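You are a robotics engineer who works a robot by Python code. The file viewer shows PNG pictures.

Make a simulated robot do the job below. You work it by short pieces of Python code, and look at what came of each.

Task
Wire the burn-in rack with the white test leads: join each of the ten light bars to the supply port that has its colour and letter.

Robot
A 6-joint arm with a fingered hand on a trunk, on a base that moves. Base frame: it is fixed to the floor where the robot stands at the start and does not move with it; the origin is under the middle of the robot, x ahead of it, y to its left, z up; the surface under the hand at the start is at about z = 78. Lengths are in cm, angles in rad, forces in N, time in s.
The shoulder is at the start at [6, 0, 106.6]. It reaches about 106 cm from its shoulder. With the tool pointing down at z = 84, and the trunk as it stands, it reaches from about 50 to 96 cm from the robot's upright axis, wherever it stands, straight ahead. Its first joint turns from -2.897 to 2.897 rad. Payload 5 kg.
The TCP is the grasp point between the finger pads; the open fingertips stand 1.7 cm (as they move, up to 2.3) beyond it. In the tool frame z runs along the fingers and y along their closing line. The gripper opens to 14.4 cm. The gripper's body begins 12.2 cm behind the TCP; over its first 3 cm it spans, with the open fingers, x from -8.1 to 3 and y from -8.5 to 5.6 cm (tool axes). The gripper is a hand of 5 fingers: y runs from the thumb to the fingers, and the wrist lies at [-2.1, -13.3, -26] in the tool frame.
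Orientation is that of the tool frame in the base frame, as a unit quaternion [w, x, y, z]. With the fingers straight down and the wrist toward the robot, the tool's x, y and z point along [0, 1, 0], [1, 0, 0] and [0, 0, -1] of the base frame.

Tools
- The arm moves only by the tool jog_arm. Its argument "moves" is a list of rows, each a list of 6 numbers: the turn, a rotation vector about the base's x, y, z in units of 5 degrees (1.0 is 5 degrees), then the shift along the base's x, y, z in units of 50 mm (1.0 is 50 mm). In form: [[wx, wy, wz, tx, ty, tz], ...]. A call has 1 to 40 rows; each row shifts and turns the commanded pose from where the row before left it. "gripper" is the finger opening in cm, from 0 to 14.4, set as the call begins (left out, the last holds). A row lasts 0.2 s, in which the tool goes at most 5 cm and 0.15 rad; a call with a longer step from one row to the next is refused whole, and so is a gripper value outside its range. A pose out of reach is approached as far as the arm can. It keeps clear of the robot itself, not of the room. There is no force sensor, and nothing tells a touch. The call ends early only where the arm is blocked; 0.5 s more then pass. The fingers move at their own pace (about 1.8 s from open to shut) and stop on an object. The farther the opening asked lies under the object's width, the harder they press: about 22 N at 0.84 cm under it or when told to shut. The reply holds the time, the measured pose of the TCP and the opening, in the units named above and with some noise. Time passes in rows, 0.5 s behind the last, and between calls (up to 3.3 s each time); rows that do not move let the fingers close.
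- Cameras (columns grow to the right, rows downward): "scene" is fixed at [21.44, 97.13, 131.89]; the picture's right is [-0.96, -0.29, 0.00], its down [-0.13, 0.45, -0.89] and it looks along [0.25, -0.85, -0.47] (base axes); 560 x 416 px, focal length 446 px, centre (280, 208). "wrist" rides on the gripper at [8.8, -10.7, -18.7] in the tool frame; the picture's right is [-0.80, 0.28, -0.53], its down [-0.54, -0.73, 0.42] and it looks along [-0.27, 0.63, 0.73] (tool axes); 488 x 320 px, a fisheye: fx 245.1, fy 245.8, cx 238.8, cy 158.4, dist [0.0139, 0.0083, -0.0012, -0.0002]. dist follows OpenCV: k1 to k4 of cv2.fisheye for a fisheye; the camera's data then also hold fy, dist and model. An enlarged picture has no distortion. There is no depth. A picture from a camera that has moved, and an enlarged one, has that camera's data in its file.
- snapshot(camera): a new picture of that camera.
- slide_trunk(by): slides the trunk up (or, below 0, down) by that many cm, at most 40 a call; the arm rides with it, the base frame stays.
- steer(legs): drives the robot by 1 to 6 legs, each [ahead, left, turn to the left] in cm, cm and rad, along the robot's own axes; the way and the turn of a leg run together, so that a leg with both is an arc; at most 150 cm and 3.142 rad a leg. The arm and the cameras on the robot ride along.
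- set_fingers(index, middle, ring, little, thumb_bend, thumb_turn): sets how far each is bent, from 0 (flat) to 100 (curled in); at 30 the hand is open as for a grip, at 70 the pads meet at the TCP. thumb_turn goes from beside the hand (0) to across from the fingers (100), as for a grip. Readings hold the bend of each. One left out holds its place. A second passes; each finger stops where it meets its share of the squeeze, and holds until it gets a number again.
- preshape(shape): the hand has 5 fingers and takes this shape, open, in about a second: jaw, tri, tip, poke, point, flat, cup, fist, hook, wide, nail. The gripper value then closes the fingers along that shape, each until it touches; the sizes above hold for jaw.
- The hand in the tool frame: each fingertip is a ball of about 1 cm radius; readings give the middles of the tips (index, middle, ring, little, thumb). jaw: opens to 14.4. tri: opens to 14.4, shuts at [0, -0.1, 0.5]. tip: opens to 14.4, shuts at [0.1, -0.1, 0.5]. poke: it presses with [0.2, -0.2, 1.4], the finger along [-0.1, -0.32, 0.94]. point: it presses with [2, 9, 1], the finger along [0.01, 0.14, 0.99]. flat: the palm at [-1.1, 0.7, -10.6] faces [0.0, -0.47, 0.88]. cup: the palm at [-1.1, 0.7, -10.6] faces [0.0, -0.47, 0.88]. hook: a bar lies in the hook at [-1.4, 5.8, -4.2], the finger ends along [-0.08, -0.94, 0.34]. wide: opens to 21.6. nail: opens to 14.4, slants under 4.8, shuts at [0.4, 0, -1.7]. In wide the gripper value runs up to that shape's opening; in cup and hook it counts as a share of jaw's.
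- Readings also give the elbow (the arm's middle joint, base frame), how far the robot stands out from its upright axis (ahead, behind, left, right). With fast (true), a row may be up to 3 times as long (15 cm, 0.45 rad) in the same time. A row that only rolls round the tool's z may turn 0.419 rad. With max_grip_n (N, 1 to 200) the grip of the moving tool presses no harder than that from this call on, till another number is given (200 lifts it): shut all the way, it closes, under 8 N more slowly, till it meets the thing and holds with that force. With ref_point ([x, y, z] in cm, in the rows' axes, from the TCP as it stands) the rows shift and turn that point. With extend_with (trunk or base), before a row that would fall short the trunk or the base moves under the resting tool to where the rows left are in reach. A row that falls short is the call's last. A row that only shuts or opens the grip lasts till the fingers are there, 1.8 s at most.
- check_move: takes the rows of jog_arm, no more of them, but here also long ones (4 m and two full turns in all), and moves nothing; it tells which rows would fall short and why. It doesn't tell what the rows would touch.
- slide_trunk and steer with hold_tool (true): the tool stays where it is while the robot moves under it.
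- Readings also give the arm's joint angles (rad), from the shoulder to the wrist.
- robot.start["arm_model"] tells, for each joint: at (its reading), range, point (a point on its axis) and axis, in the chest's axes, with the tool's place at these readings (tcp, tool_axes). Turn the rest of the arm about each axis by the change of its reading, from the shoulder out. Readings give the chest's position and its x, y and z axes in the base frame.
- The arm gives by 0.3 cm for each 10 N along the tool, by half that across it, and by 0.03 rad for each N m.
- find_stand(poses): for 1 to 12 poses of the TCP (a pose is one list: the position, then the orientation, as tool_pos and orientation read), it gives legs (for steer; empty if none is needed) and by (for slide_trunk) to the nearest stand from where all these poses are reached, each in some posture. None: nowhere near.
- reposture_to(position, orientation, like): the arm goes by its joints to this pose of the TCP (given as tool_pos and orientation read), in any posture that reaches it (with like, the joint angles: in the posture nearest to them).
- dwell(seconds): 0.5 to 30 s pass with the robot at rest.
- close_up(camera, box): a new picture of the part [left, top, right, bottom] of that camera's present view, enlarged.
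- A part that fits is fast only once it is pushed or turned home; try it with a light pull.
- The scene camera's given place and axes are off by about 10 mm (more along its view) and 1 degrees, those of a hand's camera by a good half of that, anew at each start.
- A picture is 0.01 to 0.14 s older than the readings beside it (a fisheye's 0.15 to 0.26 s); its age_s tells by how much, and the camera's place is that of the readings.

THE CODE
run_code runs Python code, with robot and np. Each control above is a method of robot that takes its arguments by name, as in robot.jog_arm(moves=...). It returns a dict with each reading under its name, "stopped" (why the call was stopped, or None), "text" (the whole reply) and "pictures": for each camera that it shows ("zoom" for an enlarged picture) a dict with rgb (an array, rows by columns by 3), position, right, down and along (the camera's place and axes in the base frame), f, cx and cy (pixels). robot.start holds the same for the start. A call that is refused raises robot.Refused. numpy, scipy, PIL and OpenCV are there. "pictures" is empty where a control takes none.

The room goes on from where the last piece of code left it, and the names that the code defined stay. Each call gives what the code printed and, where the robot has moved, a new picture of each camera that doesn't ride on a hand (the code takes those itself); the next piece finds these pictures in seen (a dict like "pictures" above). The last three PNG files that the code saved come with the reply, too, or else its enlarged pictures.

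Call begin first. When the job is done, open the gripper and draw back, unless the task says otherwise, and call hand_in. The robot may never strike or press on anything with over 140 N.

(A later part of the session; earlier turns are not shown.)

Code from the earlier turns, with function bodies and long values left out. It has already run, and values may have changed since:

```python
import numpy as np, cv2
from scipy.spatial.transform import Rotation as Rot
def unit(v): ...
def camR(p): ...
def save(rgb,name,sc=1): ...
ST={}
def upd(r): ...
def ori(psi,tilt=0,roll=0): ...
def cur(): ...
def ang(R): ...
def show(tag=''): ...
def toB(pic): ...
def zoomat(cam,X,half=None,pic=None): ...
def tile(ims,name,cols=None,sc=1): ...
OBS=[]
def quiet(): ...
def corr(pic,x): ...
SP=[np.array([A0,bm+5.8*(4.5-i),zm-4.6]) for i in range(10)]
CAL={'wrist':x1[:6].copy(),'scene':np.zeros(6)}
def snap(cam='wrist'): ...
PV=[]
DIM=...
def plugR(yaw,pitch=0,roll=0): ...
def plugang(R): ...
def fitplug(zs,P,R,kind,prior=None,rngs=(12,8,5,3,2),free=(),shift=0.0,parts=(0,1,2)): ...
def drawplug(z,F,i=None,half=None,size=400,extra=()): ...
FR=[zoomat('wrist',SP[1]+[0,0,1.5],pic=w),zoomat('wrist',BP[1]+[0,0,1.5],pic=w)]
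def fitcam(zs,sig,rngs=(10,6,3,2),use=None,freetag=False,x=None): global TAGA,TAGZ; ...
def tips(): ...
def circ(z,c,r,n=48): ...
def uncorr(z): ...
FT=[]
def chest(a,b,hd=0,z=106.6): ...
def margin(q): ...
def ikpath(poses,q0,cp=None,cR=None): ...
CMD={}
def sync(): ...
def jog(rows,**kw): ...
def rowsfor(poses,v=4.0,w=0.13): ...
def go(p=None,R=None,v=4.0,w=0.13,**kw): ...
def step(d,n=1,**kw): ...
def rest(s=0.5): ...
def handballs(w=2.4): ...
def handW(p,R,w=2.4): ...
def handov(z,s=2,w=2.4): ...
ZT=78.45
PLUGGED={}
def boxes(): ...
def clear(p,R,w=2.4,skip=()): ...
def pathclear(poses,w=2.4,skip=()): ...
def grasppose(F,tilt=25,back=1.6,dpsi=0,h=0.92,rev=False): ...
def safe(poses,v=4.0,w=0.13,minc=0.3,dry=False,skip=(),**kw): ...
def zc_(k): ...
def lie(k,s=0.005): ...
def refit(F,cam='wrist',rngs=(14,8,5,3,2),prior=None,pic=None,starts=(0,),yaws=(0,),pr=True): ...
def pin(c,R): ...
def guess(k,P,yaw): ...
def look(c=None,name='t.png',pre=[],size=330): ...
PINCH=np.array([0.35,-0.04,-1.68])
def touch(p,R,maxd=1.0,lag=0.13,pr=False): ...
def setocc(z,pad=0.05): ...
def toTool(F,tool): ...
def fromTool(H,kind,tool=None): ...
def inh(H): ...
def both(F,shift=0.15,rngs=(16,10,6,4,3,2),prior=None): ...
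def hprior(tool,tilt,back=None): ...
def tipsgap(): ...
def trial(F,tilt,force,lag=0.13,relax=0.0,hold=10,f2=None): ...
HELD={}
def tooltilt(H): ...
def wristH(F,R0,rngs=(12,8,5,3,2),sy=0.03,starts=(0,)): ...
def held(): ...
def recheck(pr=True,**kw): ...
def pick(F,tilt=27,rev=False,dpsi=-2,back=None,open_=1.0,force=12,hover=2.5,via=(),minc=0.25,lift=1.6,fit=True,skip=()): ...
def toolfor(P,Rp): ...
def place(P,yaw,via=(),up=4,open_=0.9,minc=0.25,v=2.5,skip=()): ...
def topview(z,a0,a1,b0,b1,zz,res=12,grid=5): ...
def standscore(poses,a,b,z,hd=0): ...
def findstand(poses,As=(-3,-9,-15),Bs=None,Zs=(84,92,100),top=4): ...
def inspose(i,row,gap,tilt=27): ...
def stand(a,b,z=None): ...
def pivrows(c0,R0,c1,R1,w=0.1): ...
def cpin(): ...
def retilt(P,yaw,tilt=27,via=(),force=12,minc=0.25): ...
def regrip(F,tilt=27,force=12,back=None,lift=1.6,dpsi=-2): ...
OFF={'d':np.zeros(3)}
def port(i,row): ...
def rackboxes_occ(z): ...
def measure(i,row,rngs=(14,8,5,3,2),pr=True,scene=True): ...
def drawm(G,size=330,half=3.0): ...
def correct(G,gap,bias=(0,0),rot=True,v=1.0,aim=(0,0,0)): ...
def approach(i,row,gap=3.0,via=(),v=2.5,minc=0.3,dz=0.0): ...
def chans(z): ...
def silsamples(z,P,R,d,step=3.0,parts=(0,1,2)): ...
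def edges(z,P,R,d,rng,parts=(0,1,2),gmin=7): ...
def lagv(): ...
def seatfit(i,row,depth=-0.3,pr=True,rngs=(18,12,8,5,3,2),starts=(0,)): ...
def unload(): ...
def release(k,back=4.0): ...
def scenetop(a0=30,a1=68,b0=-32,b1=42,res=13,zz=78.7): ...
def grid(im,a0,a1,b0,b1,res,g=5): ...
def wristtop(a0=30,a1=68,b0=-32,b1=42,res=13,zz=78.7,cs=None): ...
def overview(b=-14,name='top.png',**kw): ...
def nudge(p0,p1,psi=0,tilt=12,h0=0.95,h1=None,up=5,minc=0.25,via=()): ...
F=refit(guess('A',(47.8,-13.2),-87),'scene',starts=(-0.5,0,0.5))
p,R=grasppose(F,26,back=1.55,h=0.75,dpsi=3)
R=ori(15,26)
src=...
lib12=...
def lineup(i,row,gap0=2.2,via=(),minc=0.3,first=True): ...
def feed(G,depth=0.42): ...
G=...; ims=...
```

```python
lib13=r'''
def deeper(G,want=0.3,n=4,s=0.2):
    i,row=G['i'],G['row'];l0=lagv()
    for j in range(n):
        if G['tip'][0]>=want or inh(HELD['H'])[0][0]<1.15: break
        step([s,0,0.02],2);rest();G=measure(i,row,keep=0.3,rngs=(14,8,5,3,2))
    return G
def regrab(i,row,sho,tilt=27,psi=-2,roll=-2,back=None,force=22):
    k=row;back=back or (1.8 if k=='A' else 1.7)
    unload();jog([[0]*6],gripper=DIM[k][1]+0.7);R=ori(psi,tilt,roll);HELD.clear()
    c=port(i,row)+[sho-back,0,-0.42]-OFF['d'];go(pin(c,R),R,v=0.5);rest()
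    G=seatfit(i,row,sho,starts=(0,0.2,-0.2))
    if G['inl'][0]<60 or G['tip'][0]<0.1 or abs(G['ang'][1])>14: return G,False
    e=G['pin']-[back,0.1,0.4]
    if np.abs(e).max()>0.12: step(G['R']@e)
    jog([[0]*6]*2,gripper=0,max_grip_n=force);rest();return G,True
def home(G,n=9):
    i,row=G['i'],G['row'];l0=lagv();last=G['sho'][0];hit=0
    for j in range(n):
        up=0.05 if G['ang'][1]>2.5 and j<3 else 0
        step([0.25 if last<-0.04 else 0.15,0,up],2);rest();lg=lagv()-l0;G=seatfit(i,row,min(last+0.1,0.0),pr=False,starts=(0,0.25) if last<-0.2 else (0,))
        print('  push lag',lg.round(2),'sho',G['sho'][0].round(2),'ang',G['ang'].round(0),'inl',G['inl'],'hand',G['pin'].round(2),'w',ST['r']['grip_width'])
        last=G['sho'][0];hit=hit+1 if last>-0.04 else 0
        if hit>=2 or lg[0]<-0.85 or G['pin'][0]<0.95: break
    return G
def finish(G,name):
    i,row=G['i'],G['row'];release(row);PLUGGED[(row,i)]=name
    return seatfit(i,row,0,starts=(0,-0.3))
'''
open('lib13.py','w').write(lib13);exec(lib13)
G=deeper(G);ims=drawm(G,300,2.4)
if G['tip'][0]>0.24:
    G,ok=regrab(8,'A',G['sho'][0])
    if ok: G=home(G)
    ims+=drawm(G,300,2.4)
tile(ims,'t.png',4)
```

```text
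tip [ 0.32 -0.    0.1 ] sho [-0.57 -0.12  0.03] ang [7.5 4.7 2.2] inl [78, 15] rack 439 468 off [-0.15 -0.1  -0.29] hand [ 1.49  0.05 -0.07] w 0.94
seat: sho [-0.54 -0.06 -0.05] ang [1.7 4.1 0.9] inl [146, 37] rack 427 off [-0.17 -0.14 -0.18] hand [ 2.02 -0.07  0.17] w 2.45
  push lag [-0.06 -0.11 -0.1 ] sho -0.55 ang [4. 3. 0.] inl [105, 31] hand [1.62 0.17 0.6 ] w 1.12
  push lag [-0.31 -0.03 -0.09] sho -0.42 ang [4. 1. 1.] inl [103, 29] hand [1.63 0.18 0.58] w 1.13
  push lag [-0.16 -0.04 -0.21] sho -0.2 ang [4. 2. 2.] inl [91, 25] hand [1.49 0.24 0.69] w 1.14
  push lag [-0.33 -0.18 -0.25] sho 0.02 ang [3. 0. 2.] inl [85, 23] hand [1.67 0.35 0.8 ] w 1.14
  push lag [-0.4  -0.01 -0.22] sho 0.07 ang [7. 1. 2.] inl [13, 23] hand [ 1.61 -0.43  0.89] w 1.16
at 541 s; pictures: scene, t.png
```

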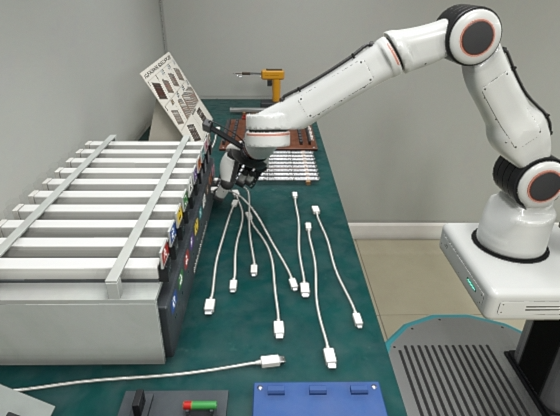

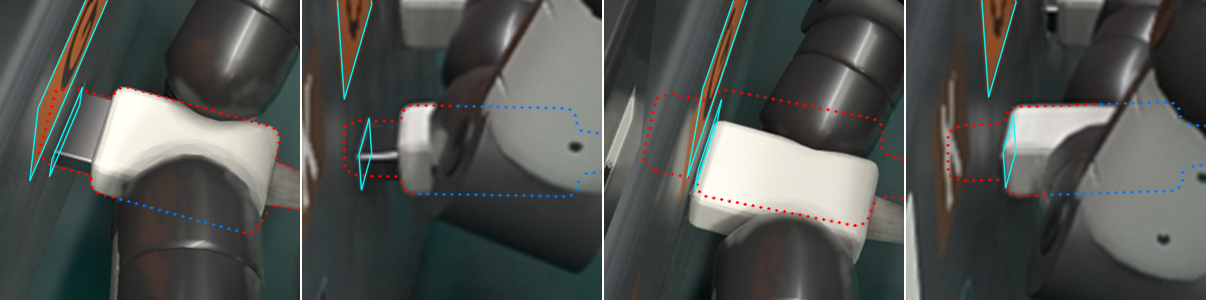

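```python
z0=zoomat('scene',SP[9]+[-2,2,0]);z1=zoomat('wrist',SP[9]+[-2,1,0],half=60)
unload();jog([[0]*6]*2,gripper=2.2);step([-0.1,0.1,1.3],2);step([-4,0,3],2);rest();HELD.clear();PLUGGED[('A',8)]='L5'
G=seatfit(8,'A',0,starts=(0,-0.3));G9=seatfit(9,'A',0,starts=(0,-0.3,-0.6))
tile([z0['rgb'][50:350,130:430],z1['rgb'][60:400,60:400],drawm(G,300,2.4)[1],drawm(G9,300,2.4)[1]],'t.png',4,0.9)
```

```text
seat: sho [ 0.03 -0.02 -0.01] ang [0.1 2.4 1.9] inl [132, 101] rack 571 off [-0.06 -0.11 -0.11] hand [ 5.57  0.06 -3.62] w 2.32
seat: sho [-0.11 -0.02  0.  ] ang [7.1 3.4 1.5] inl [123, 76] rack 636 off [-0.07 -0.07 -0.06] hand [ 4.64 -6.39 -3.53] w 2.32
at 545 s; pictures: scene, t.png
```

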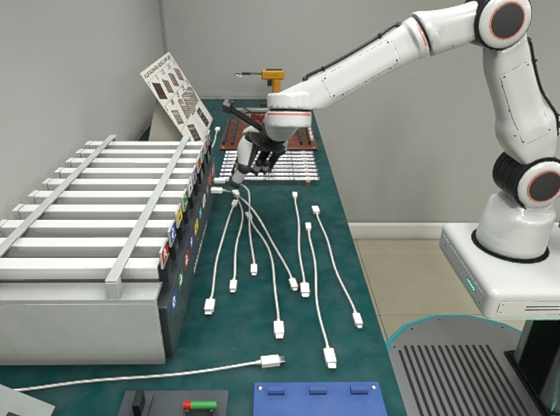

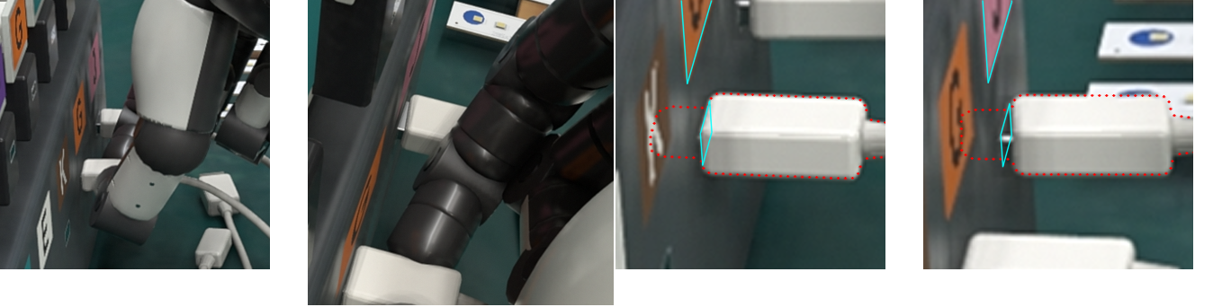

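```python
src=open('lib8.py').read()
src=src.replace("    chain((0.35,g,-1.75,0.92),(0.45,g+2.3,-2.9,1.1),(0.6,g*0.7+4.7,-5.6,1.2),(0.8,4.6,-10.5,1.3))\n","    if SHAPE['s']=='tip': chain((0,g,0.25,0.92),(0.2,g*0.8+1.7,-1.7,1.1),(0.5,g*0.5+3.3,-5,1.25),(0.8,4.6,-10.5,1.3))\n    else: chain((0.35,g,-1.85,0.92),(0.45,g+2.3,-2.9,1.1),(0.6,g*0.7+4.7,-5.6,1.2),(0.8,4.6,-10.5,1.3))\n")
src=src.replace("    chain((0.3,-g,-1.85,1.0),(0.3,-g-3.5,-3.1,1.3),(0.2,-g*0.7-4.5,-7.5,1.45),(0,-5.2,-9.8,2.2),(0,-3.5,-13.5,1.9))\n","    if SHAPE['s']=='tip': chain((0,-g,0.1,1.05),(0,-g*0.85-2.1,-2.7,1.35),(0,-g*0.6-3.6,-7.0,1.5),(0,-4.5,-9.6,2.2),(0,-3.5,-13.5,1.9))\n    else: chain((0.3,-g,-1.95,1.0),(0.3,-g-3.5,-3.1,1.3),(0.2,-g*0.7-4.5,-7.5,1.45),(0,-5.2,-9.8,2.2),(0,-3.5,-13.5,1.9))\n")
src=src.replace("-[0.35,-1.7],axis=1)>2.5","-PINCH[[0,2]],axis=1)>2.5").replace("PLUGGED={}\n","").replace("PINCH=np.array([0.35,-0.04,-1.7])\n","")
src=src[:src.index("BOX={'rack'")]+src[src.index("def boxes():"):]
open('lib8.py','w').write(src);SHAPE={'s':'nail'};exec(src)
lib14=r'''
PINS={'nail':np.array([0.35,-0.04,-1.7]),'tip':np.array([0.03,-0.07,0.15])}
def shape(s,gw=2.4):
    global PINCH
    if SHAPE['s']==s: return jog([[0]*6],gripper=gw)
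    SHAPE['s']='tip';c=min(clear(CMD['p'],CMD['R'],w) for w in(3,8,14.4))
    if c[0]<0.3: raise RuntimeError(f'no room to open {c}')
    upd(robot.preshape(shape=s));SHAPE['s']=s;PINCH=PINS[s].copy();jog([[0]*6]*2,gripper=gw)
def letgo(row):
    """open a little and back away from a plug in its port"""
    unload();jog([[0]*6]*2,gripper=DIM[row][1]+0.55);step([-0.1,0.1,1.4],2);step([-3.5,0,4.5],3);HELD.clear();rest()
def tipgrab(i,row,G=None,tilt=30,force=24,back=None,psi=0):
    k=row;back=back or (1.85 if k=='A' else 1.7);shape('tip',DIM[k][1]+0.9)
    G=seatfit(i,row,-0.2,starts=(0.2,-0.1,-0.4))
    if G['tip'][0]<0.1 or abs(G['ang'][1])>15 or G['inl'][0]<60: return G,False
    OFF['d']=G['off'];R=ori(psi,tilt,-2);c=G['P']+G['R']@[-back,0,0]-OFF['d'];skip=(row+str(i),)
    safe([(pin(c+[-0.8,0,2.0],R),R)],v=2,skip=skip,minc=0.1);go(pin(c,R),R,v=0.7);rest()
    G=seatfit(i,row,G['sho'][0]);e=G['pin']-[back,0,0.0]
    if G['inl'][0]>50 and np.abs(e).max()>0.15 and np.abs(e).max()<0.7: step(G['R']@(e*[1,0.7,0.6]))
    jog([[0]*6]*2,gripper=0,max_grip_n=force);rest();return G,True
def scenedepth(i,row,s0):
    X=port(i,row);s=setocc(zoomat('scene',X+[-1.0,0,0]),0.2);s['amax']=X[0]-0.06
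    def prior(P,Rp):
        q=P+Rp[:,0]*(X[0]-P[0]);return np.r_[(q-X)[1:]/0.02,plugang(Rp)/[1,3,1]]
    G=None
    for d in(0,0.2,0.4,-0.2):
        if s0+d>0.15: continue
        g=fitplug([s],X+[s0+d,0,0],np.eye(3),row,prior=prior,rngs=(10,6,4,3))
        if G is None or g['inl'][0]>G['inl'][0]: G=g
    G.update(zs=[s],i=i,row=row,sho=G['P']-X,ang=plugang(G['R']));return G
def home(G,n=10):
    i,row=G['i'],G['row'];l0=lagv();last=G['sho'][0];hit=0;log=[]
    for j in range(n):
        step([0.25 if last<-0.04 else 0.15,0,0],2);lg=lagv()-l0;G=scenedepth(i,row,min(last,0.0));last=G['sho'][0]
        log.append((round(float(lg[0]),2),round(float(last),2),G['inl'][0]));hit=hit+1 if last>-0.03 else 0
        if hit>=2 or lg[0]<-0.8 or (cur()[0]+cur()[1]@PINCH+OFF['d'])[0]>port(i,row)[0]-0.85: break
    print('push (lag,shoulder,inl)',log,'w',ST['r']['grip_width']);return G
def finish(i,row,name):
    unload();jog([[0]*6]*2,gripper=DIM[row][1]+0.8);step([-0.5,0,1.4],2);step([-3.5,0,4.0],3);rest();PLUGGED[(row,i)]=name
    G=seatfit(i,row,0,starts=(0,-0.3))
    if i<9: print('neighbour',scenedepth(i+1,row,-0.1)['sho'][0].round(2))
    return G
'''
open('lib14.py','w').write(lib14);exec(lib14)
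step([-1,0,3],2)
G,ok=tipgrab(9,'A');ims=drawm(G,300,2.6)
if ok:
    G=home(G);ims+=drawm(G,300,2.6);G=finish(9,'A','L3');ims+=drawm(G,300,2.6)[1:];print(scenedepth(8,'A',-0.1)['sho'])
tile(ims,'t.png',4)
```

```text
seat: sho [-0.11 -0.02  0.  ] ang [7.1 3.4 1.6] inl [113, 76] rack 680 off [-0.1  -0.02  0.04] hand [ 4.97 -6.46 -4.93] w 2.52
seat: sho [-0.11 -0.02 -0.  ] ang [6.7 2.8 1. ] inl [151, 33] rack 499 off [-0.08  0.1  -0.  ] hand [2.03 0.   0.29] w 2.6
push (lag,shoulder,inl) [(-0.1, -0.17, 15), (-0.31, -0.18, 15), (-0.51, -0.16, 15), (-0.56, 0.02, 7), (-0.57, 0.06, 4)] w 1.44
seat: sho [-0.08 -0.03 -0.  ] ang [ 6.   2.2 -0.4] inl [116, 72] rack 665 off [-0.12  0.03 -0.03] hand [ 5.15 -0.16 -5.43] w 2.62
[ 0.023  0.001 -0.003]
at 563 s; pictures: scene, t.png
```

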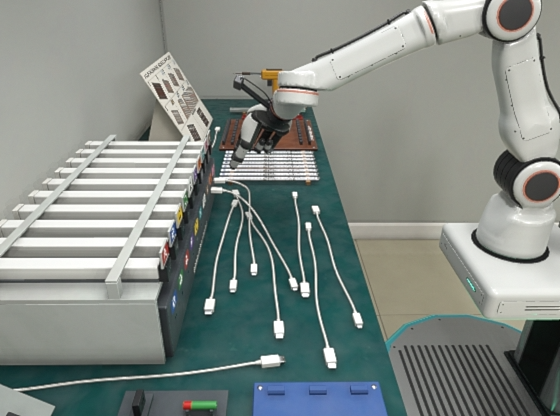

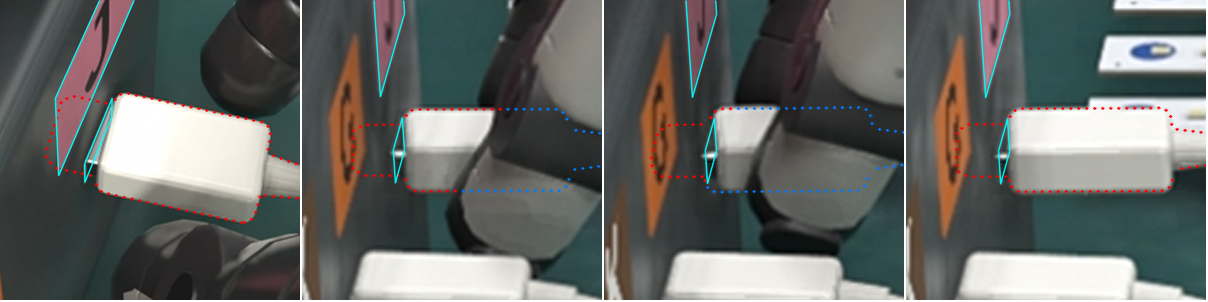

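```python
src=open('lib14.py').read()
src=src[:src.index("def home(")]+r'''def home(G,n=10):
    i,row=G['i'],G['row'];l0=lagv();last=G['sho'][0];hit=0;log=[];tot=np.zeros(2)
    for j in range(n):
        good=G['inl'][0]>45;e=np.clip(np.radians([G['ang'][0],G['ang'][1]-1])*2.2,-0.2,0.2)*good*(np.abs(G['ang'][:2]-[0,1])>1.5)
        e=np.clip(tot+e,-0.45,0.45)-tot;tot+=e
        step([0.25 if last<-0.04 else 0.15,e[0],e[1]],2);rest();lg=lagv()-l0
        G=seatfit(i,row,min(last+0.08,0.0),pr=False,starts=(0,0.25) if last<-0.2 else (0,));last=G['sho'][0]
        log.append(f"({lg[0]:.2f} {last:.2f} {G['ang'][0]:.0f} {G['ang'][1]:.0f} {G['inl']})");hit=hit+1 if (last>-0.025 and lg[0]<-0.15) else 0
        if hit>=2 or lg[0]<-0.8 or (good and G['pin'][0]<1.0): break
    print('push (lag shoulder yaw pitch inl)',*log,'hand',G['pin'].round(2));return G
'''+src[src.index("def finish("):]
src=src.replace("print('neighbour',scenedepth(i+1,row,-0.1)['sho'][0].round(2))","N=seatfit(i+1,row,0,pr=False,starts=(0,-0.25));print('neighbour',N['sho'][0].round(2),N['ang'].round(1),N['inl'])")
open('lib14.py','w').write(src);exec(src)
G,ok=tipgrab(9,'A')
if ok:
    G=home(G);ims=drawm(G,300,2.6);G=finish(9,'A','L3');ims+=drawm(G,300,2.6)
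tile(ims,'t.png',4)
```

```text
seat: sho [-0.08 -0.03 -0.  ] ang [ 6.   2.2 -0.4] inl [115, 71] rack 669 off [-0.11  0.04 -0.04] hand [ 5.14 -0.16 -5.43] w 2.66
seat: sho [-0.09 -0.02  0.  ] ang [ 5.5  1.5 -0.2] inl [130, 31] rack 490 off [-0.06 -0.02  0.04] hand [1.97 0.19 0.08] w 2.67
push (lag shoulder yaw pitch inl) (-0.27 -0.08 5 -1 [72, 27]) (-0.37 -0.03 4 1 [71, 25]) (-0.43 -0.01 2 1 [68, 21]) (-0.57 0.02 0 1 [65, 17]) hand [ 1.63 -0.3   0.08]
seat: sho [0.03 0.02 0.  ] ang [0.1 1.3 1.3] inl [111, 81] rack 665 off [-0.04  0.04 -0.01] hand [ 5.7  -0.32 -5.18] w 2.55
at 578 s; pictures: scene, t.png
```

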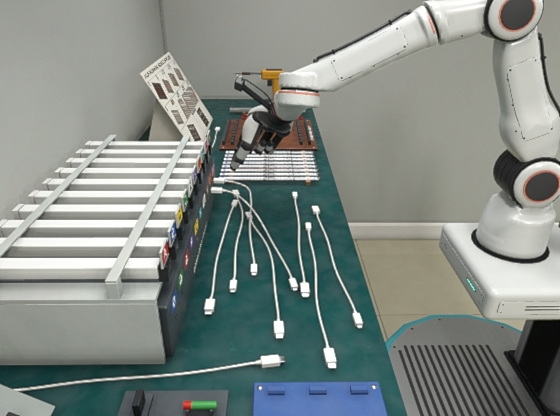

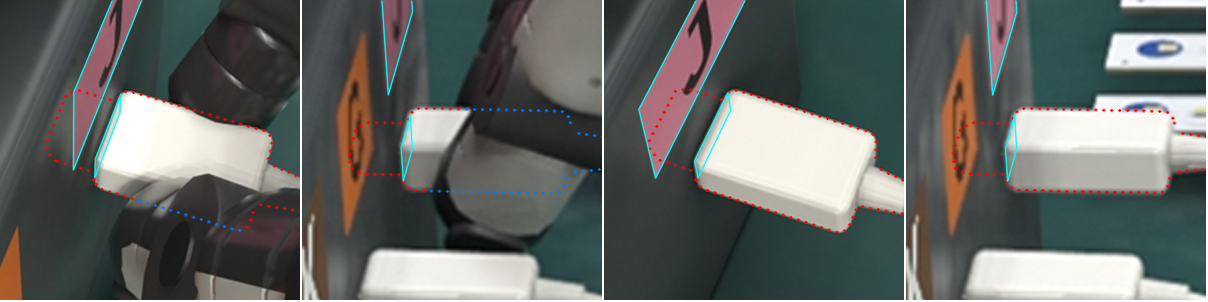

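```python
safe([(pin((50,-24,93),ori(0,26)),ori(0,26))]);shape('nail',2.25)
save(scenetop(res=12),'top.png')
```

```text
at 582 s; pictures: scene, top.png
```

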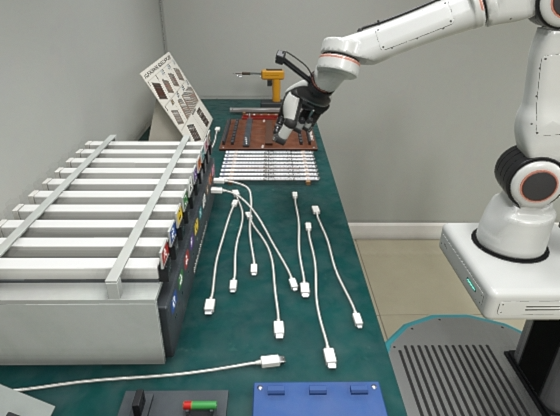

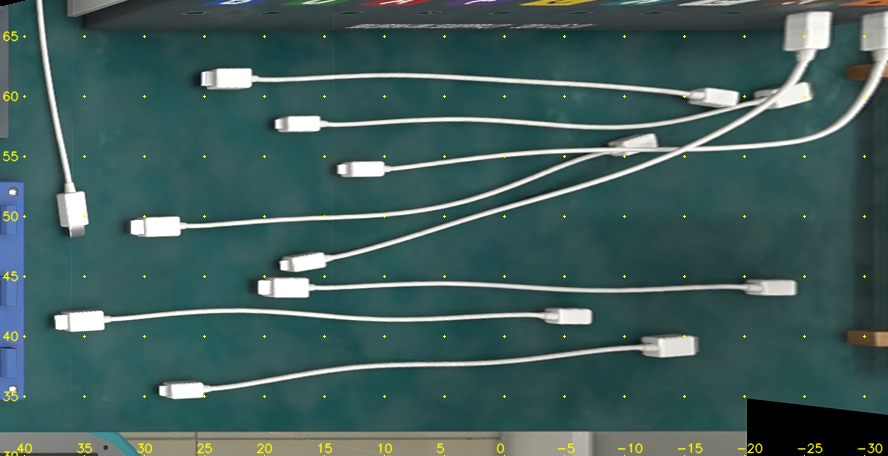

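```python
F=refit(guess('C',(44.1,-23.0),-90),'scene',starts=(-0.5,0,0.5));F['P']=F['P']+[0.25,0,0]
G=pick(F,tilt=25,dpsi=0,via=[(pin((46,-22,86),ori(-45,22)),ori(-45,22))])
R=ori(12,25);safe([(pin((46,-21.5,85),CMD['R']),None),(pin((51,-20.5,90),ori(-40,25)),ori(-40,25)),(pin((57,-21,92.9),R),R)],v=1.5,w=0.08);rest()
G=measure(9,'C',multi=True);print(inh(HELD['H']));tile(drawm(G,400,2.6),'t.png',2)
```

```text
C scene [ 44.07 -23.09  78.9 ] [-90.3  -0.   -0. ] inl [56] [56] [0.36]
C wrist [ 44.36 -23.04  78.9 ] [-90.  -0.   0.] inl [94] [186] [0.41]
touch lag [-0.03, 0.04, 0.13, 0.37] pinch h 0.69
in hand [ 1.54  0.02 -0.74] [  4.6 -23.    2.4] inl [95] w 0.69
tip [-6.58  0.43 -0.82] sho [-7.22  0.33 -0.86] ang [ 9.6  3.3 -0.7] inl [101, 34] rack 607 621 off [-0.08  0.02  0.01] hand [ 1.4   0.16 -0.97] w 0.35
(array([ 1.4 ,  0.16, -0.97]), array([ -2.5, -22. ,  -1.9]))
at 601 s; pictures: scene, t.png
```

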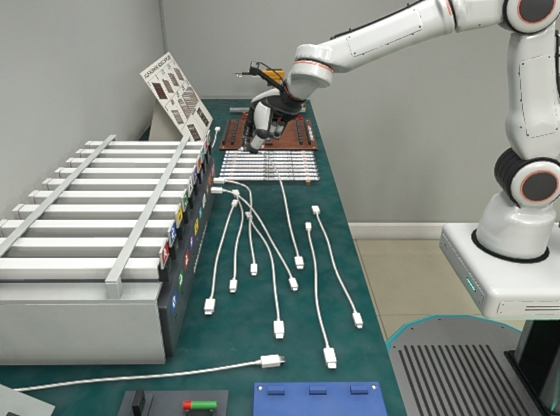

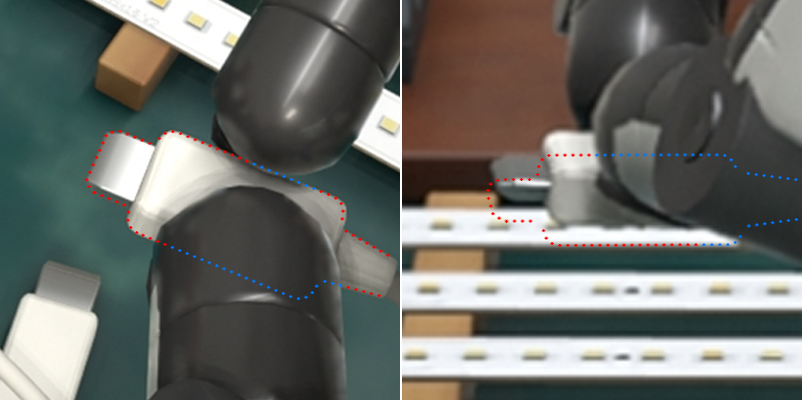

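```python
p,R=cur();w=G['zs'][0];dr=unit(G['P']-w['position'])
HELD['H']=(HELD['H'][0]-R.T@dr*0.55,HELD['H'][1])
G=measure(9,'C',rngs=(8,5,3,2));print(inh(HELD['H']),ST['r']['fingertips'][0],ST['r']['fingertips'][4])
rest(1);G=measure(9,'C',rngs=(8,5,3,2));print(inh(HELD['H']),ST['r']['fingertips'][0],ST['r']['fingertips'][4])
tile(drawm(G,400,2.2),'t.png',2)
```

```text
tip [-6.66  0.65 -0.38] sho [-7.29  0.53 -0.46] ang [11.5  6.7  0.9] inl [113, 20] rack 605 624 off [-0.08  0.02  0.  ] hand [ 1.36  0.3  -0.66] w 0.35
(array([ 1.36,  0.3 , -0.66]), array([ -0.5, -18.6,   0.5])) [0.53, 1.12, -1.47] [0.37, -1.63, -1.67]
tip [-6.67  0.67 -0.36] sho [-7.3   0.54 -0.44] ang [11.4  6.6  2.8] inl [113, 26] rack 611 628 off [-0.08  0.02 -0.  ] hand [ 1.35  0.3  -0.64] w 0.35
(array([ 1.35,  0.3 , -0.64]), array([ -0.6, -18.6,   2.4])) [0.53, 1.12, -1.47] [0.37, -1.63, -1.67]
at 602 s; pictures: scene, t.png
```

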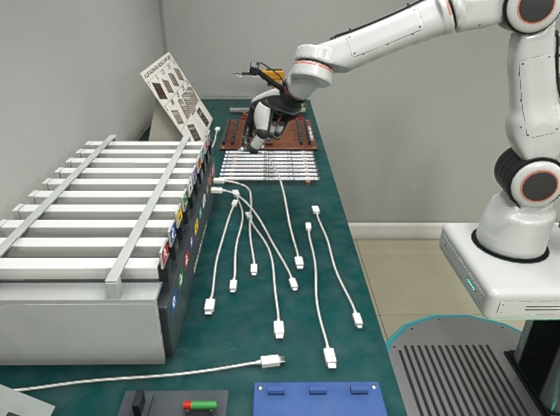

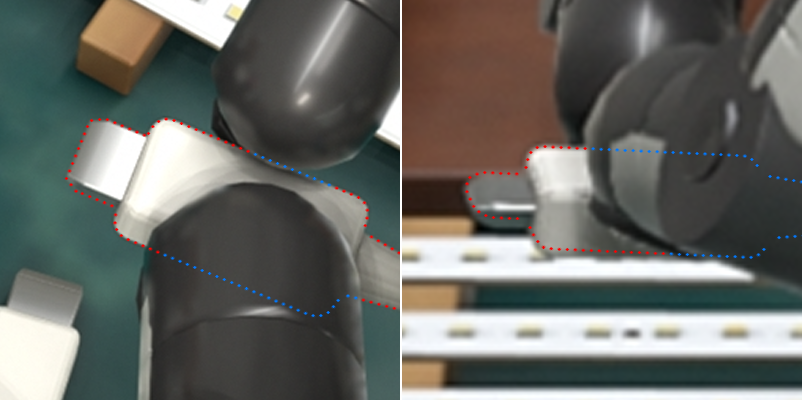

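```python
src=open('lib6.py').read()
src=src.replace("def fitcam(zs,sig,rngs=(10,6,3,2),use=None,freetag=False,x=None):","def fitcam(zs,sig,rngs=(10,6,3,2),use=None,freetag=False,x=None):\n    xp=np.zeros(6) if x is None else x.copy()").replace("y[:6]/sig,y[6:]]","(y[:6]-xp)/sig*3,y[6:]]")
src=src.replace("        def f(y,raw=False):","        if sum(len(e) for e in E)<25: return xp,np.zeros(0),np.zeros((0,9))\n        def f(y,raw=False):")
open('lib6.py','w').write(src);exec(src)
for f in('lib10.py','lib14.py'):
    s=open(f).read().replace("np.array([.4,.4,.4,.004,.004,.004])","np.array([.25,.25,.15,.003,.003,.003])");open(f,'w').write(s)
exec(open('lib10.py').read())
lib12=r'''
def approach(i,row,gap=3.0,via=(),v=2.5,minc=0.3,dz=0.0,aim=(0,0,0)):
    k=HELD['kind'];Rp=plugR(*aim);p,R=toolfor(port(i,row)-OFF['d']+[-gap,0,dz]-Rp@[DIM[k][4],0,0],Rp);safe(list(via)+[(p,R)],v=v,w=0.1,minc=minc);rest()
def lineup(i,row,gap0=2.0,via=(),minc=0.1,first=True,aim=None):
    if aim is None: aim=(0,float(np.clip(23-tooltilt(HELD['H']),0,3)),0)
    if first: HELD['R0']=HELD['H'][1].copy();approach(i,row,gap0,via=via,v=1.2,minc=minc,aim=aim)
    G=measure(i,row,keep=0.3,rngs=(16,10,6,4,2))
    for j in range(4):
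        if j and abs(G['tip'][1])<0.07 and abs(G['tip'][2])<0.07 and G['tip'][0]>-0.65: break
        correct(G,0.4,rot=(j==0 and np.abs(G['ang']-aim).max()>3),aim=aim);rest();G=measure(i,row,keep=0.5,rngs=(14,8,5,3,2))
    return G
def feed(G,depth=0.42):
    i,row=G['i'],G['row'];l0=lagv();d=-G['tip'][0]
    step([d,-G['tip'][1]*0.7,-G['tip'][2]*0.7],2);step([depth,0,0],3);rest();print('lag',(lagv()-l0).round(2))
    return measure(i,row,keep=0.3,rngs=(14,8,5,3,2))
'''
open('lib12.py','w').write(lib12);exec(lib12)
G=lineup(9,'C');show();tile(drawm(G,400,2.2),'t.png',2)
```

```text
tip [-2.14 -0.23 -0.27] sho [-2.79 -0.22 -0.3 ] ang [-1.2  2.7 -1.7] inl [73, 23] rack 413 474 off [-0.11 -0.03 -0.05] hand [ 1.44  0.26 -0.63] w 0.42
tip [-0.47  0.03  0.02] sho [-1.12  0.04 -0.02] ang [-0.4  3.  -1.8] inl [74, 38] rack 318 387 off [-0.22 -0.09 -0.11] hand [ 1.59  0.27 -0.54] w 0.42
 t 605.0 p [ 63.21 -21.32  91.55] ang [ 0.4 21.7 -2.6] w 0.42 J [ 0.05  0.4   1.47 -1.14  1.19  1.67] stop None
at 605 s; pictures: scene, t.png
```

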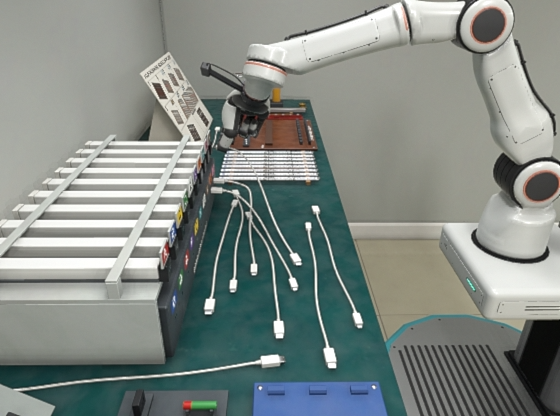

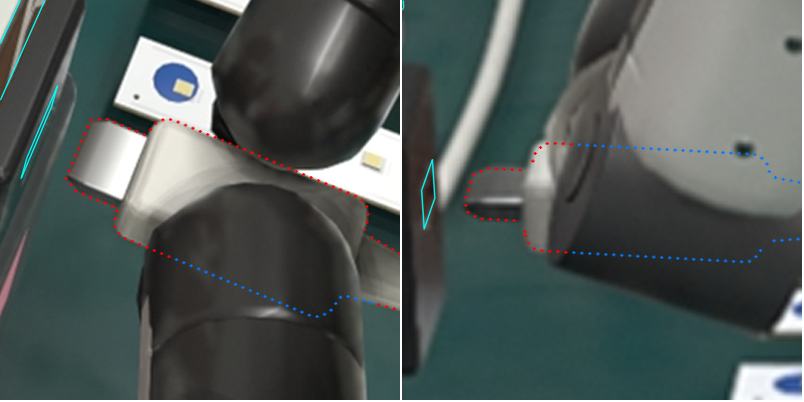

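```python
G=feed(G,0.35);ims=drawm(G,300,2.0)
if G['tip'][0]>0.08:
    G=deeper(G,want=0.28,n=3,s=0.15);ims+=drawm(G,300,2.0)
tile(ims,'t.png',4)
```

```text
lag [-0.05  0.02  0.03]
tip [ 0.39 -0.19  0.44] sho [-0.26 -0.15  0.37] ang [-3.2  6.4 -0.6] inl [16, 9] rack 225 258 off [-0.17 -0.2  -0.06] hand [ 1.62  0.28 -0.33] w 0.38
at 607 s; pictures: scene, t.png
```

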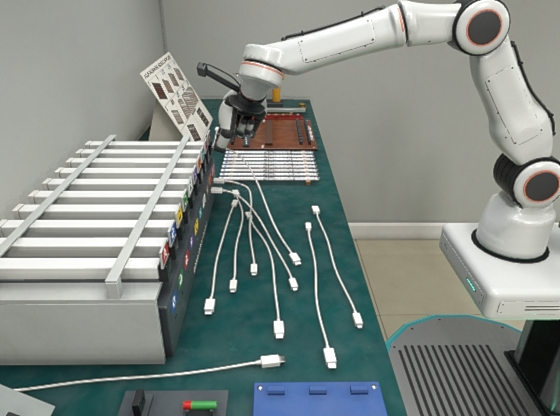

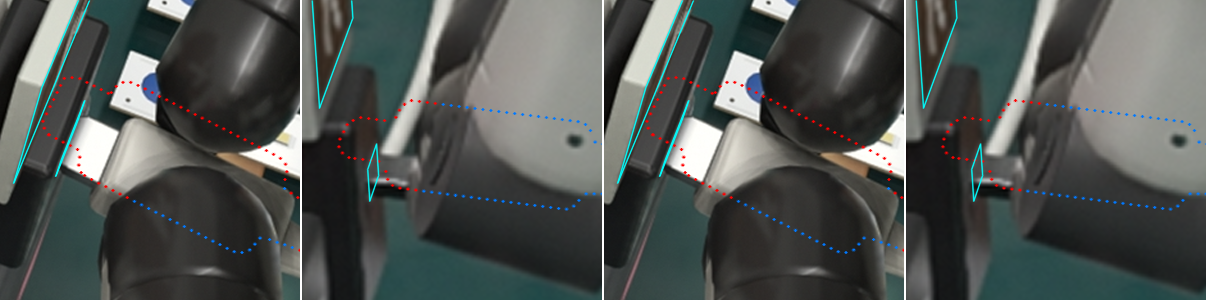

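```python
OFF['d']=np.array([-0.17,-0.07,-0.07])
G=seatfit(9,'C',-0.5,rngs=(12,8,5,3,2));tile(drawm(G,500,1.6),'t.png');print(ST['r']['fingertips'][0],ST['r']['fingertips'][4])
```

```text
seat: sho [-0.55  0.02 -0.08] ang [-1.7  6.5  1. ] inl [72, 19] rack 249 off [-0.17 -0.24 -0.1 ] hand [ 1.28  0.42 -0.72] w 0.38
[0.46, 1.08, -1.56] [0.35, -1.57, -1.73]
at 607 s; pictures: t.png
```

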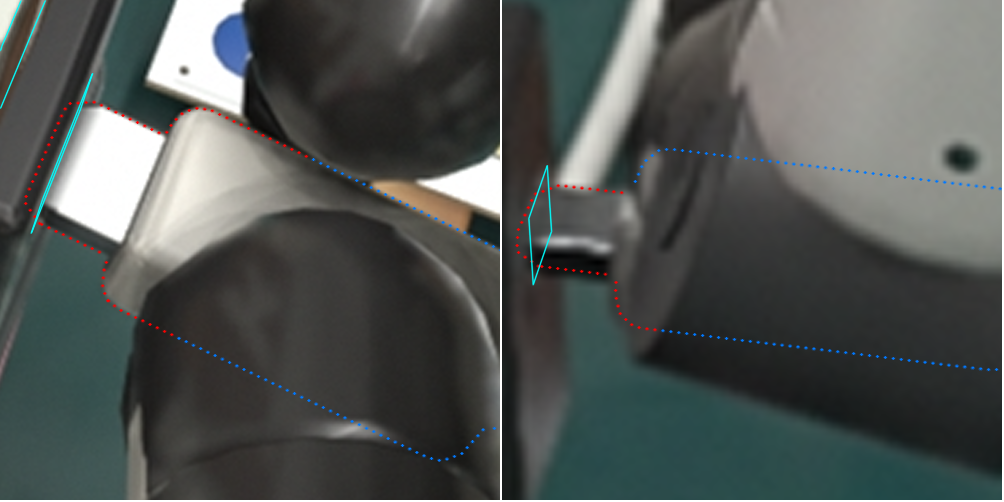

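```python
step([0.05,0,0.2],2);step([0.15,0,0]);rest();G=seatfit(9,'C',-0.45,rngs=(12,8,5,3,2));ims=drawm(G,300,1.6)
if G['tip'][0]<0.25:
    step([0.15,0,0.05]);rest();G=seatfit(9,'C',-0.4,rngs=(12,8,5,3,2));ims+=drawm(G,300,1.6)
tile(ims,'t.png')
```

```text
seat: sho [-0.55  0.04 -0.03] ang [-0.9  1.7 -0.2] inl [64, 24] rack 112 off [-0.17 -0.12 -0.03] hand [ 1.01  0.24 -0.86] w 0.37
seat: sho [-0.53 -0.01 -0.02] ang [-0.2  2.2 -0.4] inl [68, 27] rack 93 off [-0.31 -0.16 -0.04] hand [ 0.87  0.26 -0.86] w 0.37
at 610 s; pictures: scene, t.png
```

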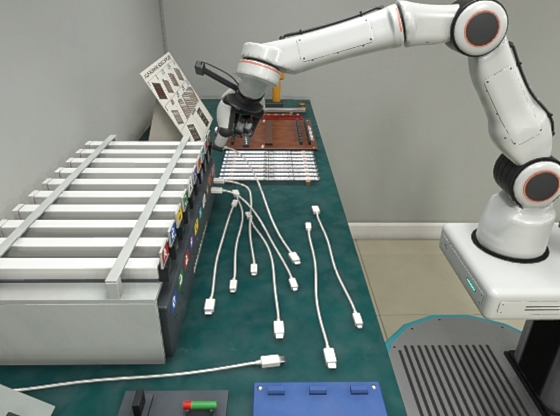

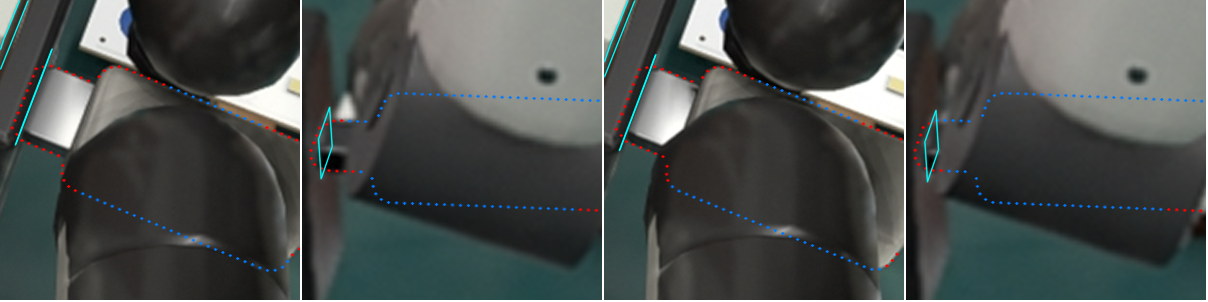

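```python
HELD['H']=(PINCH+HELD['R0']@[0.87,0.2,-0.85],HELD['R0'])
step([-2,0,0],3);R=ori(-60,22)
safe([(pin((53,-22,88),ori(-30,22)),ori(-30,22)),(pin((48,-23,82),R),R)],v=1.5,w=0.08);show()
go(pin((48,-23,ZT+1.5),R),R,v=0.5);jog([[0]*6]*2,gripper=2.25);step([0,0,2.0],2);rest();HELD.clear()
F=refit(guess('C',(48.3,-24.0),-68),starts=(-0.5,0.3),yaws=(0,-12,12),rngs=(30,14,8,5,3,2))
tile([drawplug(F['z'],F,half=4,size=330)],'t.png')
```

```text
t 615.0 p [ 48.03 -23.35  79.95] ang [-60.3  22.1   0. ] w 0.39 J [ 0.04  0.56  1.52 -1.19  1.84  2.31] stop None
C wrist [ 48.86 -23.76  78.9 ] [-35.7   0.    0. ] inl [99] [179] [0.61]
at 619 s; pictures: scene, t.png
```

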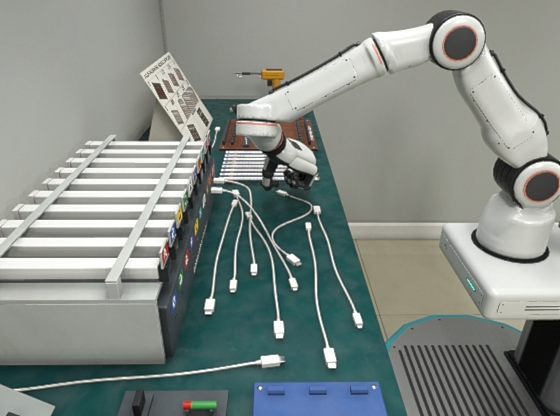

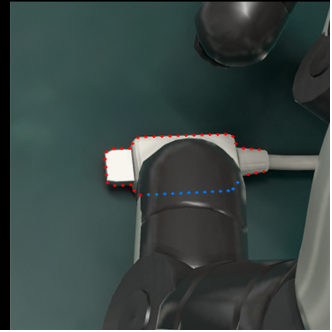

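```python
BALL=np.array([0.35,-0.04,-2.1])
def pivot(tilt,raise_=0.17):
    p,R=CMD['p'],CMD['R'];a=ang(R);c=p+R@BALL;n=8;poses=[]
    for k in range(1,n+1):
        t=a[1]+(tilt-a[1])*k/n;Rk=ori(a[0],t,a[2]);poses.append((c+[0,0,raise_*min(1,k/3)]-Rk@BALL,Rk))
    safe(poses,minc=0.1)
p,R=grasppose(F,0,back=1.6,h=0.7,dpsi=-2);print(clear(p,R))
safe([(p+[0,0,2.5],R)],gripper=2.25);rest();F=refit(F,starts=(-0.4,0,0.4))
p,R=grasppose(F,0,back=1.6,h=0.7,dpsi=-2);touch(p,R,lag=0.12)
H0=toTool(F,cur());R0=ori(0,0).T@plugR(3);d=H0[1].T@(H0[0]-PINCH);HELD.update(H=(PINCH+R0@[d[0],0,-0.05],R0),R0=R0,kind='C')
jog([[0]*6]*2,gripper=0,max_grip_n=5);rest(1);G=recheck();ims=[drawplug(G['z'],G,size=300)]
jog([[0]*6]*2,gripper=0,max_grip_n=12);unload();G=recheck();show()
Fw=held();pivot(35);rest();show();H=toTool(Fw,cur());Rn=ori(0,27).T@plugR(3);HELD.update(H=(BALL+Rn@(HELD['H'][1].T@(HELD['H'][0]-BALL)),Rn),R0=Rn)
G=recheck(rngs=(20,12,8,5,3,2));ims+=[drawplug(G['z'],G,size=300)]
step([0,0,0.4],2);step([0,0,1.2],2);rest();G=recheck();ims+=[drawplug(G['z'],G,size=300)]
ims+=look(name=None,size=300)[1:];tile(ims,'t.png')
```

```text
(2.1, 'table')
C wrist [ 48.94 -23.86  78.9 ] [-35.5   0.    0. ] inl [104] [178] [0.56]
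touch lag [0.21, 0.32] pinch h 0.67
in hand [ 1.54  0.02 -0.27] [3.6 0.2 0.2] inl [87] w 1.0
in hand [ 1.74  0.01 -0.07] [ 2.9  1.2 -0.3] inl [82] w 0.83
 t 627.5 p [ 47.23 -22.89  77.33] ang [-37.7   0.1   0. ] w 0.83 J [ 0.12  0.57  1.51 -1.09  1.75  1.75] stop None
 t 630.1 p [ 48.03 -23.66  77.53] ang [-37.7  34.7   0.1] w 0.81 J [-0.02  0.38  1.95 -1.36  1.31  2.7 ] stop None
in hand [ 1.76  0.04 -0.32] [  3.3 -24.5   2.2] inl [99] w 0.81
in hand [ 1.4   0.06 -0.31] [  3.5 -25.8   2.1] inl [111] w 0.8
at 632 s; pictures: scene, t.png
```

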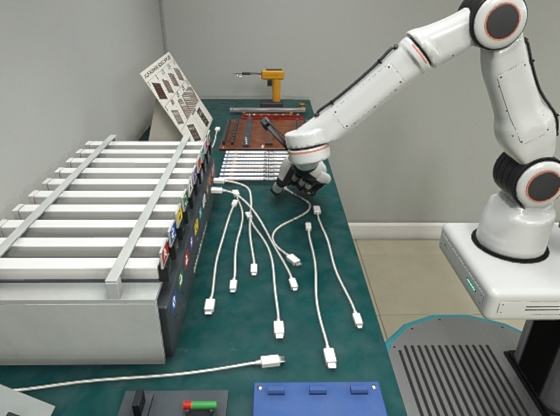

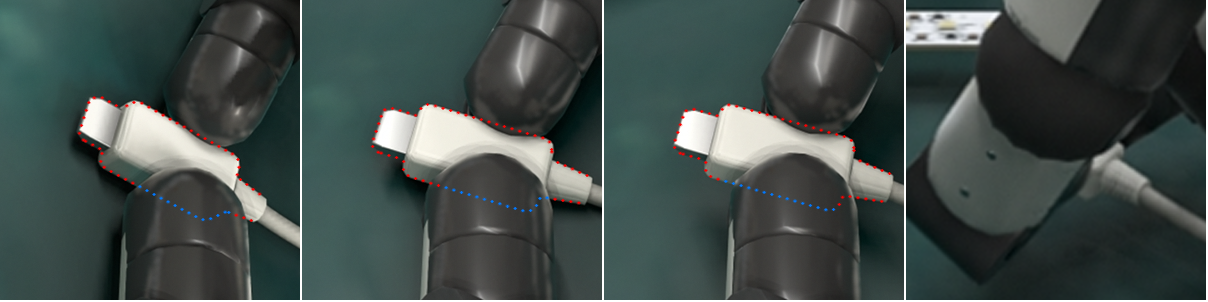

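```python
def chk(tag):
    w=snap();p,R=cur();print(tag,ST['r']['t'],(R.T@(w['position']-p)).round(2),(R.T@w['along']).round(3),(R.T@w['right']).round(3))
chk('now');rest();chk('rest');step([0,0,0.5]);chk('step');rest();chk('rest');rest(1);chk('rest')
z=zoomat('wrist',cpin());p,R=cur();print((R.T@(z['position']-p)).round(2));quiet()
```

```text
now 632.2 [  8.76 -11.17 -19.16] [-0.275  0.619  0.736] [-0.794  0.285 -0.537]
rest 632.7 [  8.76 -11.17 -19.16] [-0.275  0.619  0.736] [-0.794  0.285 -0.537]
step 633.2 [  8.85 -10.98 -19.21] [-0.273  0.62   0.736] [-0.794  0.287 -0.536]
rest 633.7 [  8.86 -10.98 -19.22] [-0.273  0.62   0.736] [-0.794  0.287 -0.536]
rest 634.7 [  8.85 -10.99 -19.21] [-0.273  0.62   0.736] [-0.794  0.287 -0.536]
[  8.85 -10.99 -19.21]
at 635 s; pictures: scene, q.png
```

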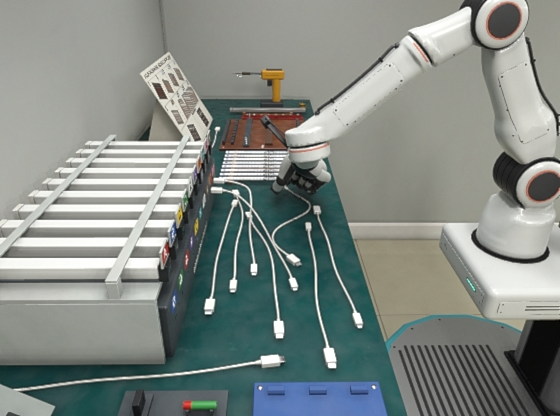

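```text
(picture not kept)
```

```python
L=[corr(o,CAL['wrist']) for o in {o['view']:o for o in OBS if o['cam']=='wrist'}.values()]+[FT[0],FT[2],FT[4]]+PV[:4]+FR[:1]
CT_p=np.array([z['tool'][1].T@(z['position']-z['tool'][0]) for z in L]);print(CT_p.mean(0),CT_p.std(0))
CT_R=Rot.from_matrix([z['tool'][1].T@camR(z) for z in L]).mean().as_matrix();CT_p=CT_p.mean(0)
def toolof(z):
    R=camR(z)@CT_R.T;R=Rot.from_matrix(R).as_matrix();return z['position']-R@CT_p,R
def _fin(z,cam):
    z['cam']=cam;z['tool']=toolof(z) if cam=='wrist' else cur();return z
def snap(cam='wrist'): return _fin(corr(toB(robot.snapshot(camera=cam)['pictures'][cam]),CAL[cam]),cam)
def cup(cam,box): return _fin(corr(toB(robot.close_up(camera=cam,box=[int(round(x)) for x in box])['pictures']['zoom']),CAL[cam]),cam)
src=open('lib3.py').read().replace(";z['cam']=cam;z['tool']=cur()","");open('lib3.py','w').write(src);exec(src)
G=recheck()
R=ori(10,26);safe([(pin((48,-23,85),CMD['R']),None),(pin((51,-21.5,90),ori(-25,26)),ori(-25,26)),(pin((58.5,-21,92.9),R),R)],v=1.2,w=0.06);rest();G=recheck()
OFF['d']=np.array([-0.12,-0.03,-0.03])
G=measure(9,'C',rngs=(10,6,4,2));print(inh(HELD['H']));tile(drawm(G,350,2.3),'t.png',2)
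```

```text
[  8.819 -11.074 -19.154] [0.069 0.075 0.089]
in hand [ 1.51  0.04 -0.22] [  1.5 -22.5   1.2] inl [103] w 0.79
in hand [ 1.53  0.04 -0.24] [  1.3 -21.4   1.1] inl [133] w 0.73
tip [-5.03  0.68  0.07] sho [-5.66  0.53 -0.02] ang [12.7  7.9  3.3] inl [122, 36] rack 598 622 off [-0.09  0.05  0.07] hand [ 1.52  0.1  -0.13] w 0.73
(array([ 1.52,  0.1 , -0.13]), array([  3.1, -18.3,   4.7]))
at 640 s; pictures: scene, t.png
```

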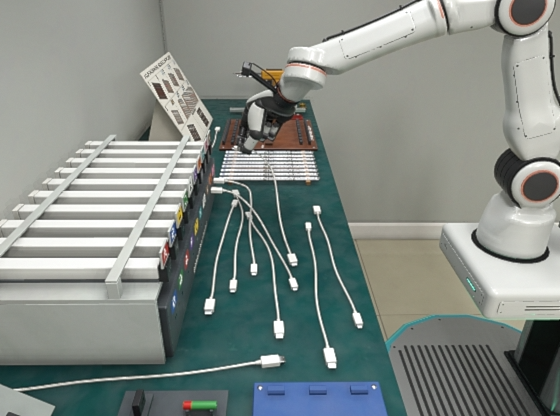

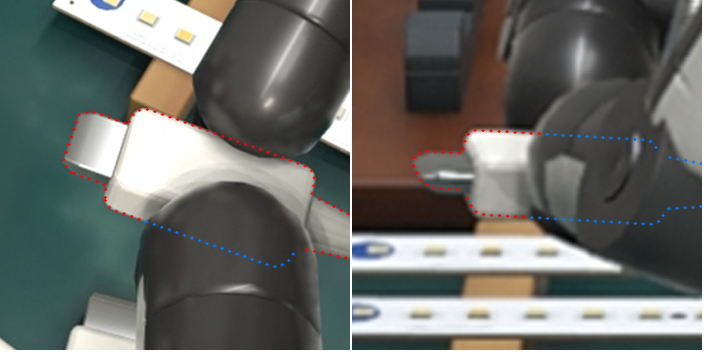

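```python
src=open('lib10.py').read().replace("F=held();k=F['kind'];w=snap('wrist')","w=snap('wrist');F=fromTool(HELD['H'],HELD['kind'],w['tool']);k=F['kind']")
src=src[:src.index("def approach(")];open('lib10.py','w').write(src);exec(src)
def recheck(pr=True,**kw):
    G=wristH(fromTool(HELD['H'],HELD['kind'],snap()['tool']),HELD['R0'],**kw);HELD['H']=G['H']
    if pr: print('in hand',*inh(G['H']),'inl',G['inl'],'w',ST['r']['grip_width'])
    return G
jog([[0]*6],gripper=0,max_grip_n=18)
G=lineup(9,'C');show();ims=drawm(G,300,2.0)
if max(abs(G['tip'][1]),abs(G['tip'][2]))<0.1 and G['inl'][0]>55 and G['inl'][1]>15:
    l0=lagv();step([-G['tip'][0],-G['tip'][1]*0.7,-G['tip'][2]*0.7+0.03],2);step([0.35,0,0],3);rest();print('lag',(lagv()-l0).round(2))
    G=seatfit(9,'C',-0.45,rngs=(12,8,5,3,2),starts=(0,-0.15,0.15));ims+=drawm(G,300,2.0)
tile(ims,'t.png',4)
```

```text
tip [-2.17 -0.05 -0.31] sho [-2.82 -0.03 -0.34] ang [-2.   3.   2.4] inl [74, 14] rack 342 397 off [-0.19  0.04 -0.02] hand [ 1.55  0.14 -0.1 ] w 0.66
tip [-0.42 -0.17 -0.15] sho [-1.07 -0.15 -0.18] ang [-2.   3.2  0.8] inl [68, 30] rack 243 284 off [-0.23 -0.07 -0.01] hand [ 1.55  0.13 -0.13] w 0.66
tip [-0.33 -0.08 -0.07] sho [-0.98 -0.06 -0.1 ] ang [-2.   3.2  0.3] inl [66, 26] rack 198 245 off [-0.24 -0.04 -0.07] hand [ 1.55  0.14 -0.1 ] w 0.66
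tip [-0.33  0.1   0.06] sho [-0.98  0.12  0.02] ang [-1.7  3.3  0.3] inl [74, 30] rack 208 248 off [-0.28 -0.08 -0.11] hand [ 1.55  0.14 -0.1 ] w 0.66
tip [-0.48 -0.06  0.03] sho [-1.13 -0.04 -0.01] ang [-1.9  3.3 -0.5] inl [70, 31] rack 266 311 off [-0.13 -0.13 -0.17] hand [ 1.55  0.15 -0.09] w 0.66
 t 646.4 p [ 63.18 -21.38  91.14] ang [-3.1 21.7 -3.2] w 0.66 J [ 0.04  0.43  1.45 -1.18  1.26  1.71] stop None
lag [-0.11  0.09 -0.03]
seat: sho [-0.5  -0.03 -0.03] ang [-0.4  3.6  1.8] inl [48, 16] rack 119 off [-0.23 -0.23 -0.27] hand [ 1.5   0.24 -0.01] w 0.66
at 649 s; pictures: scene, t.png
```

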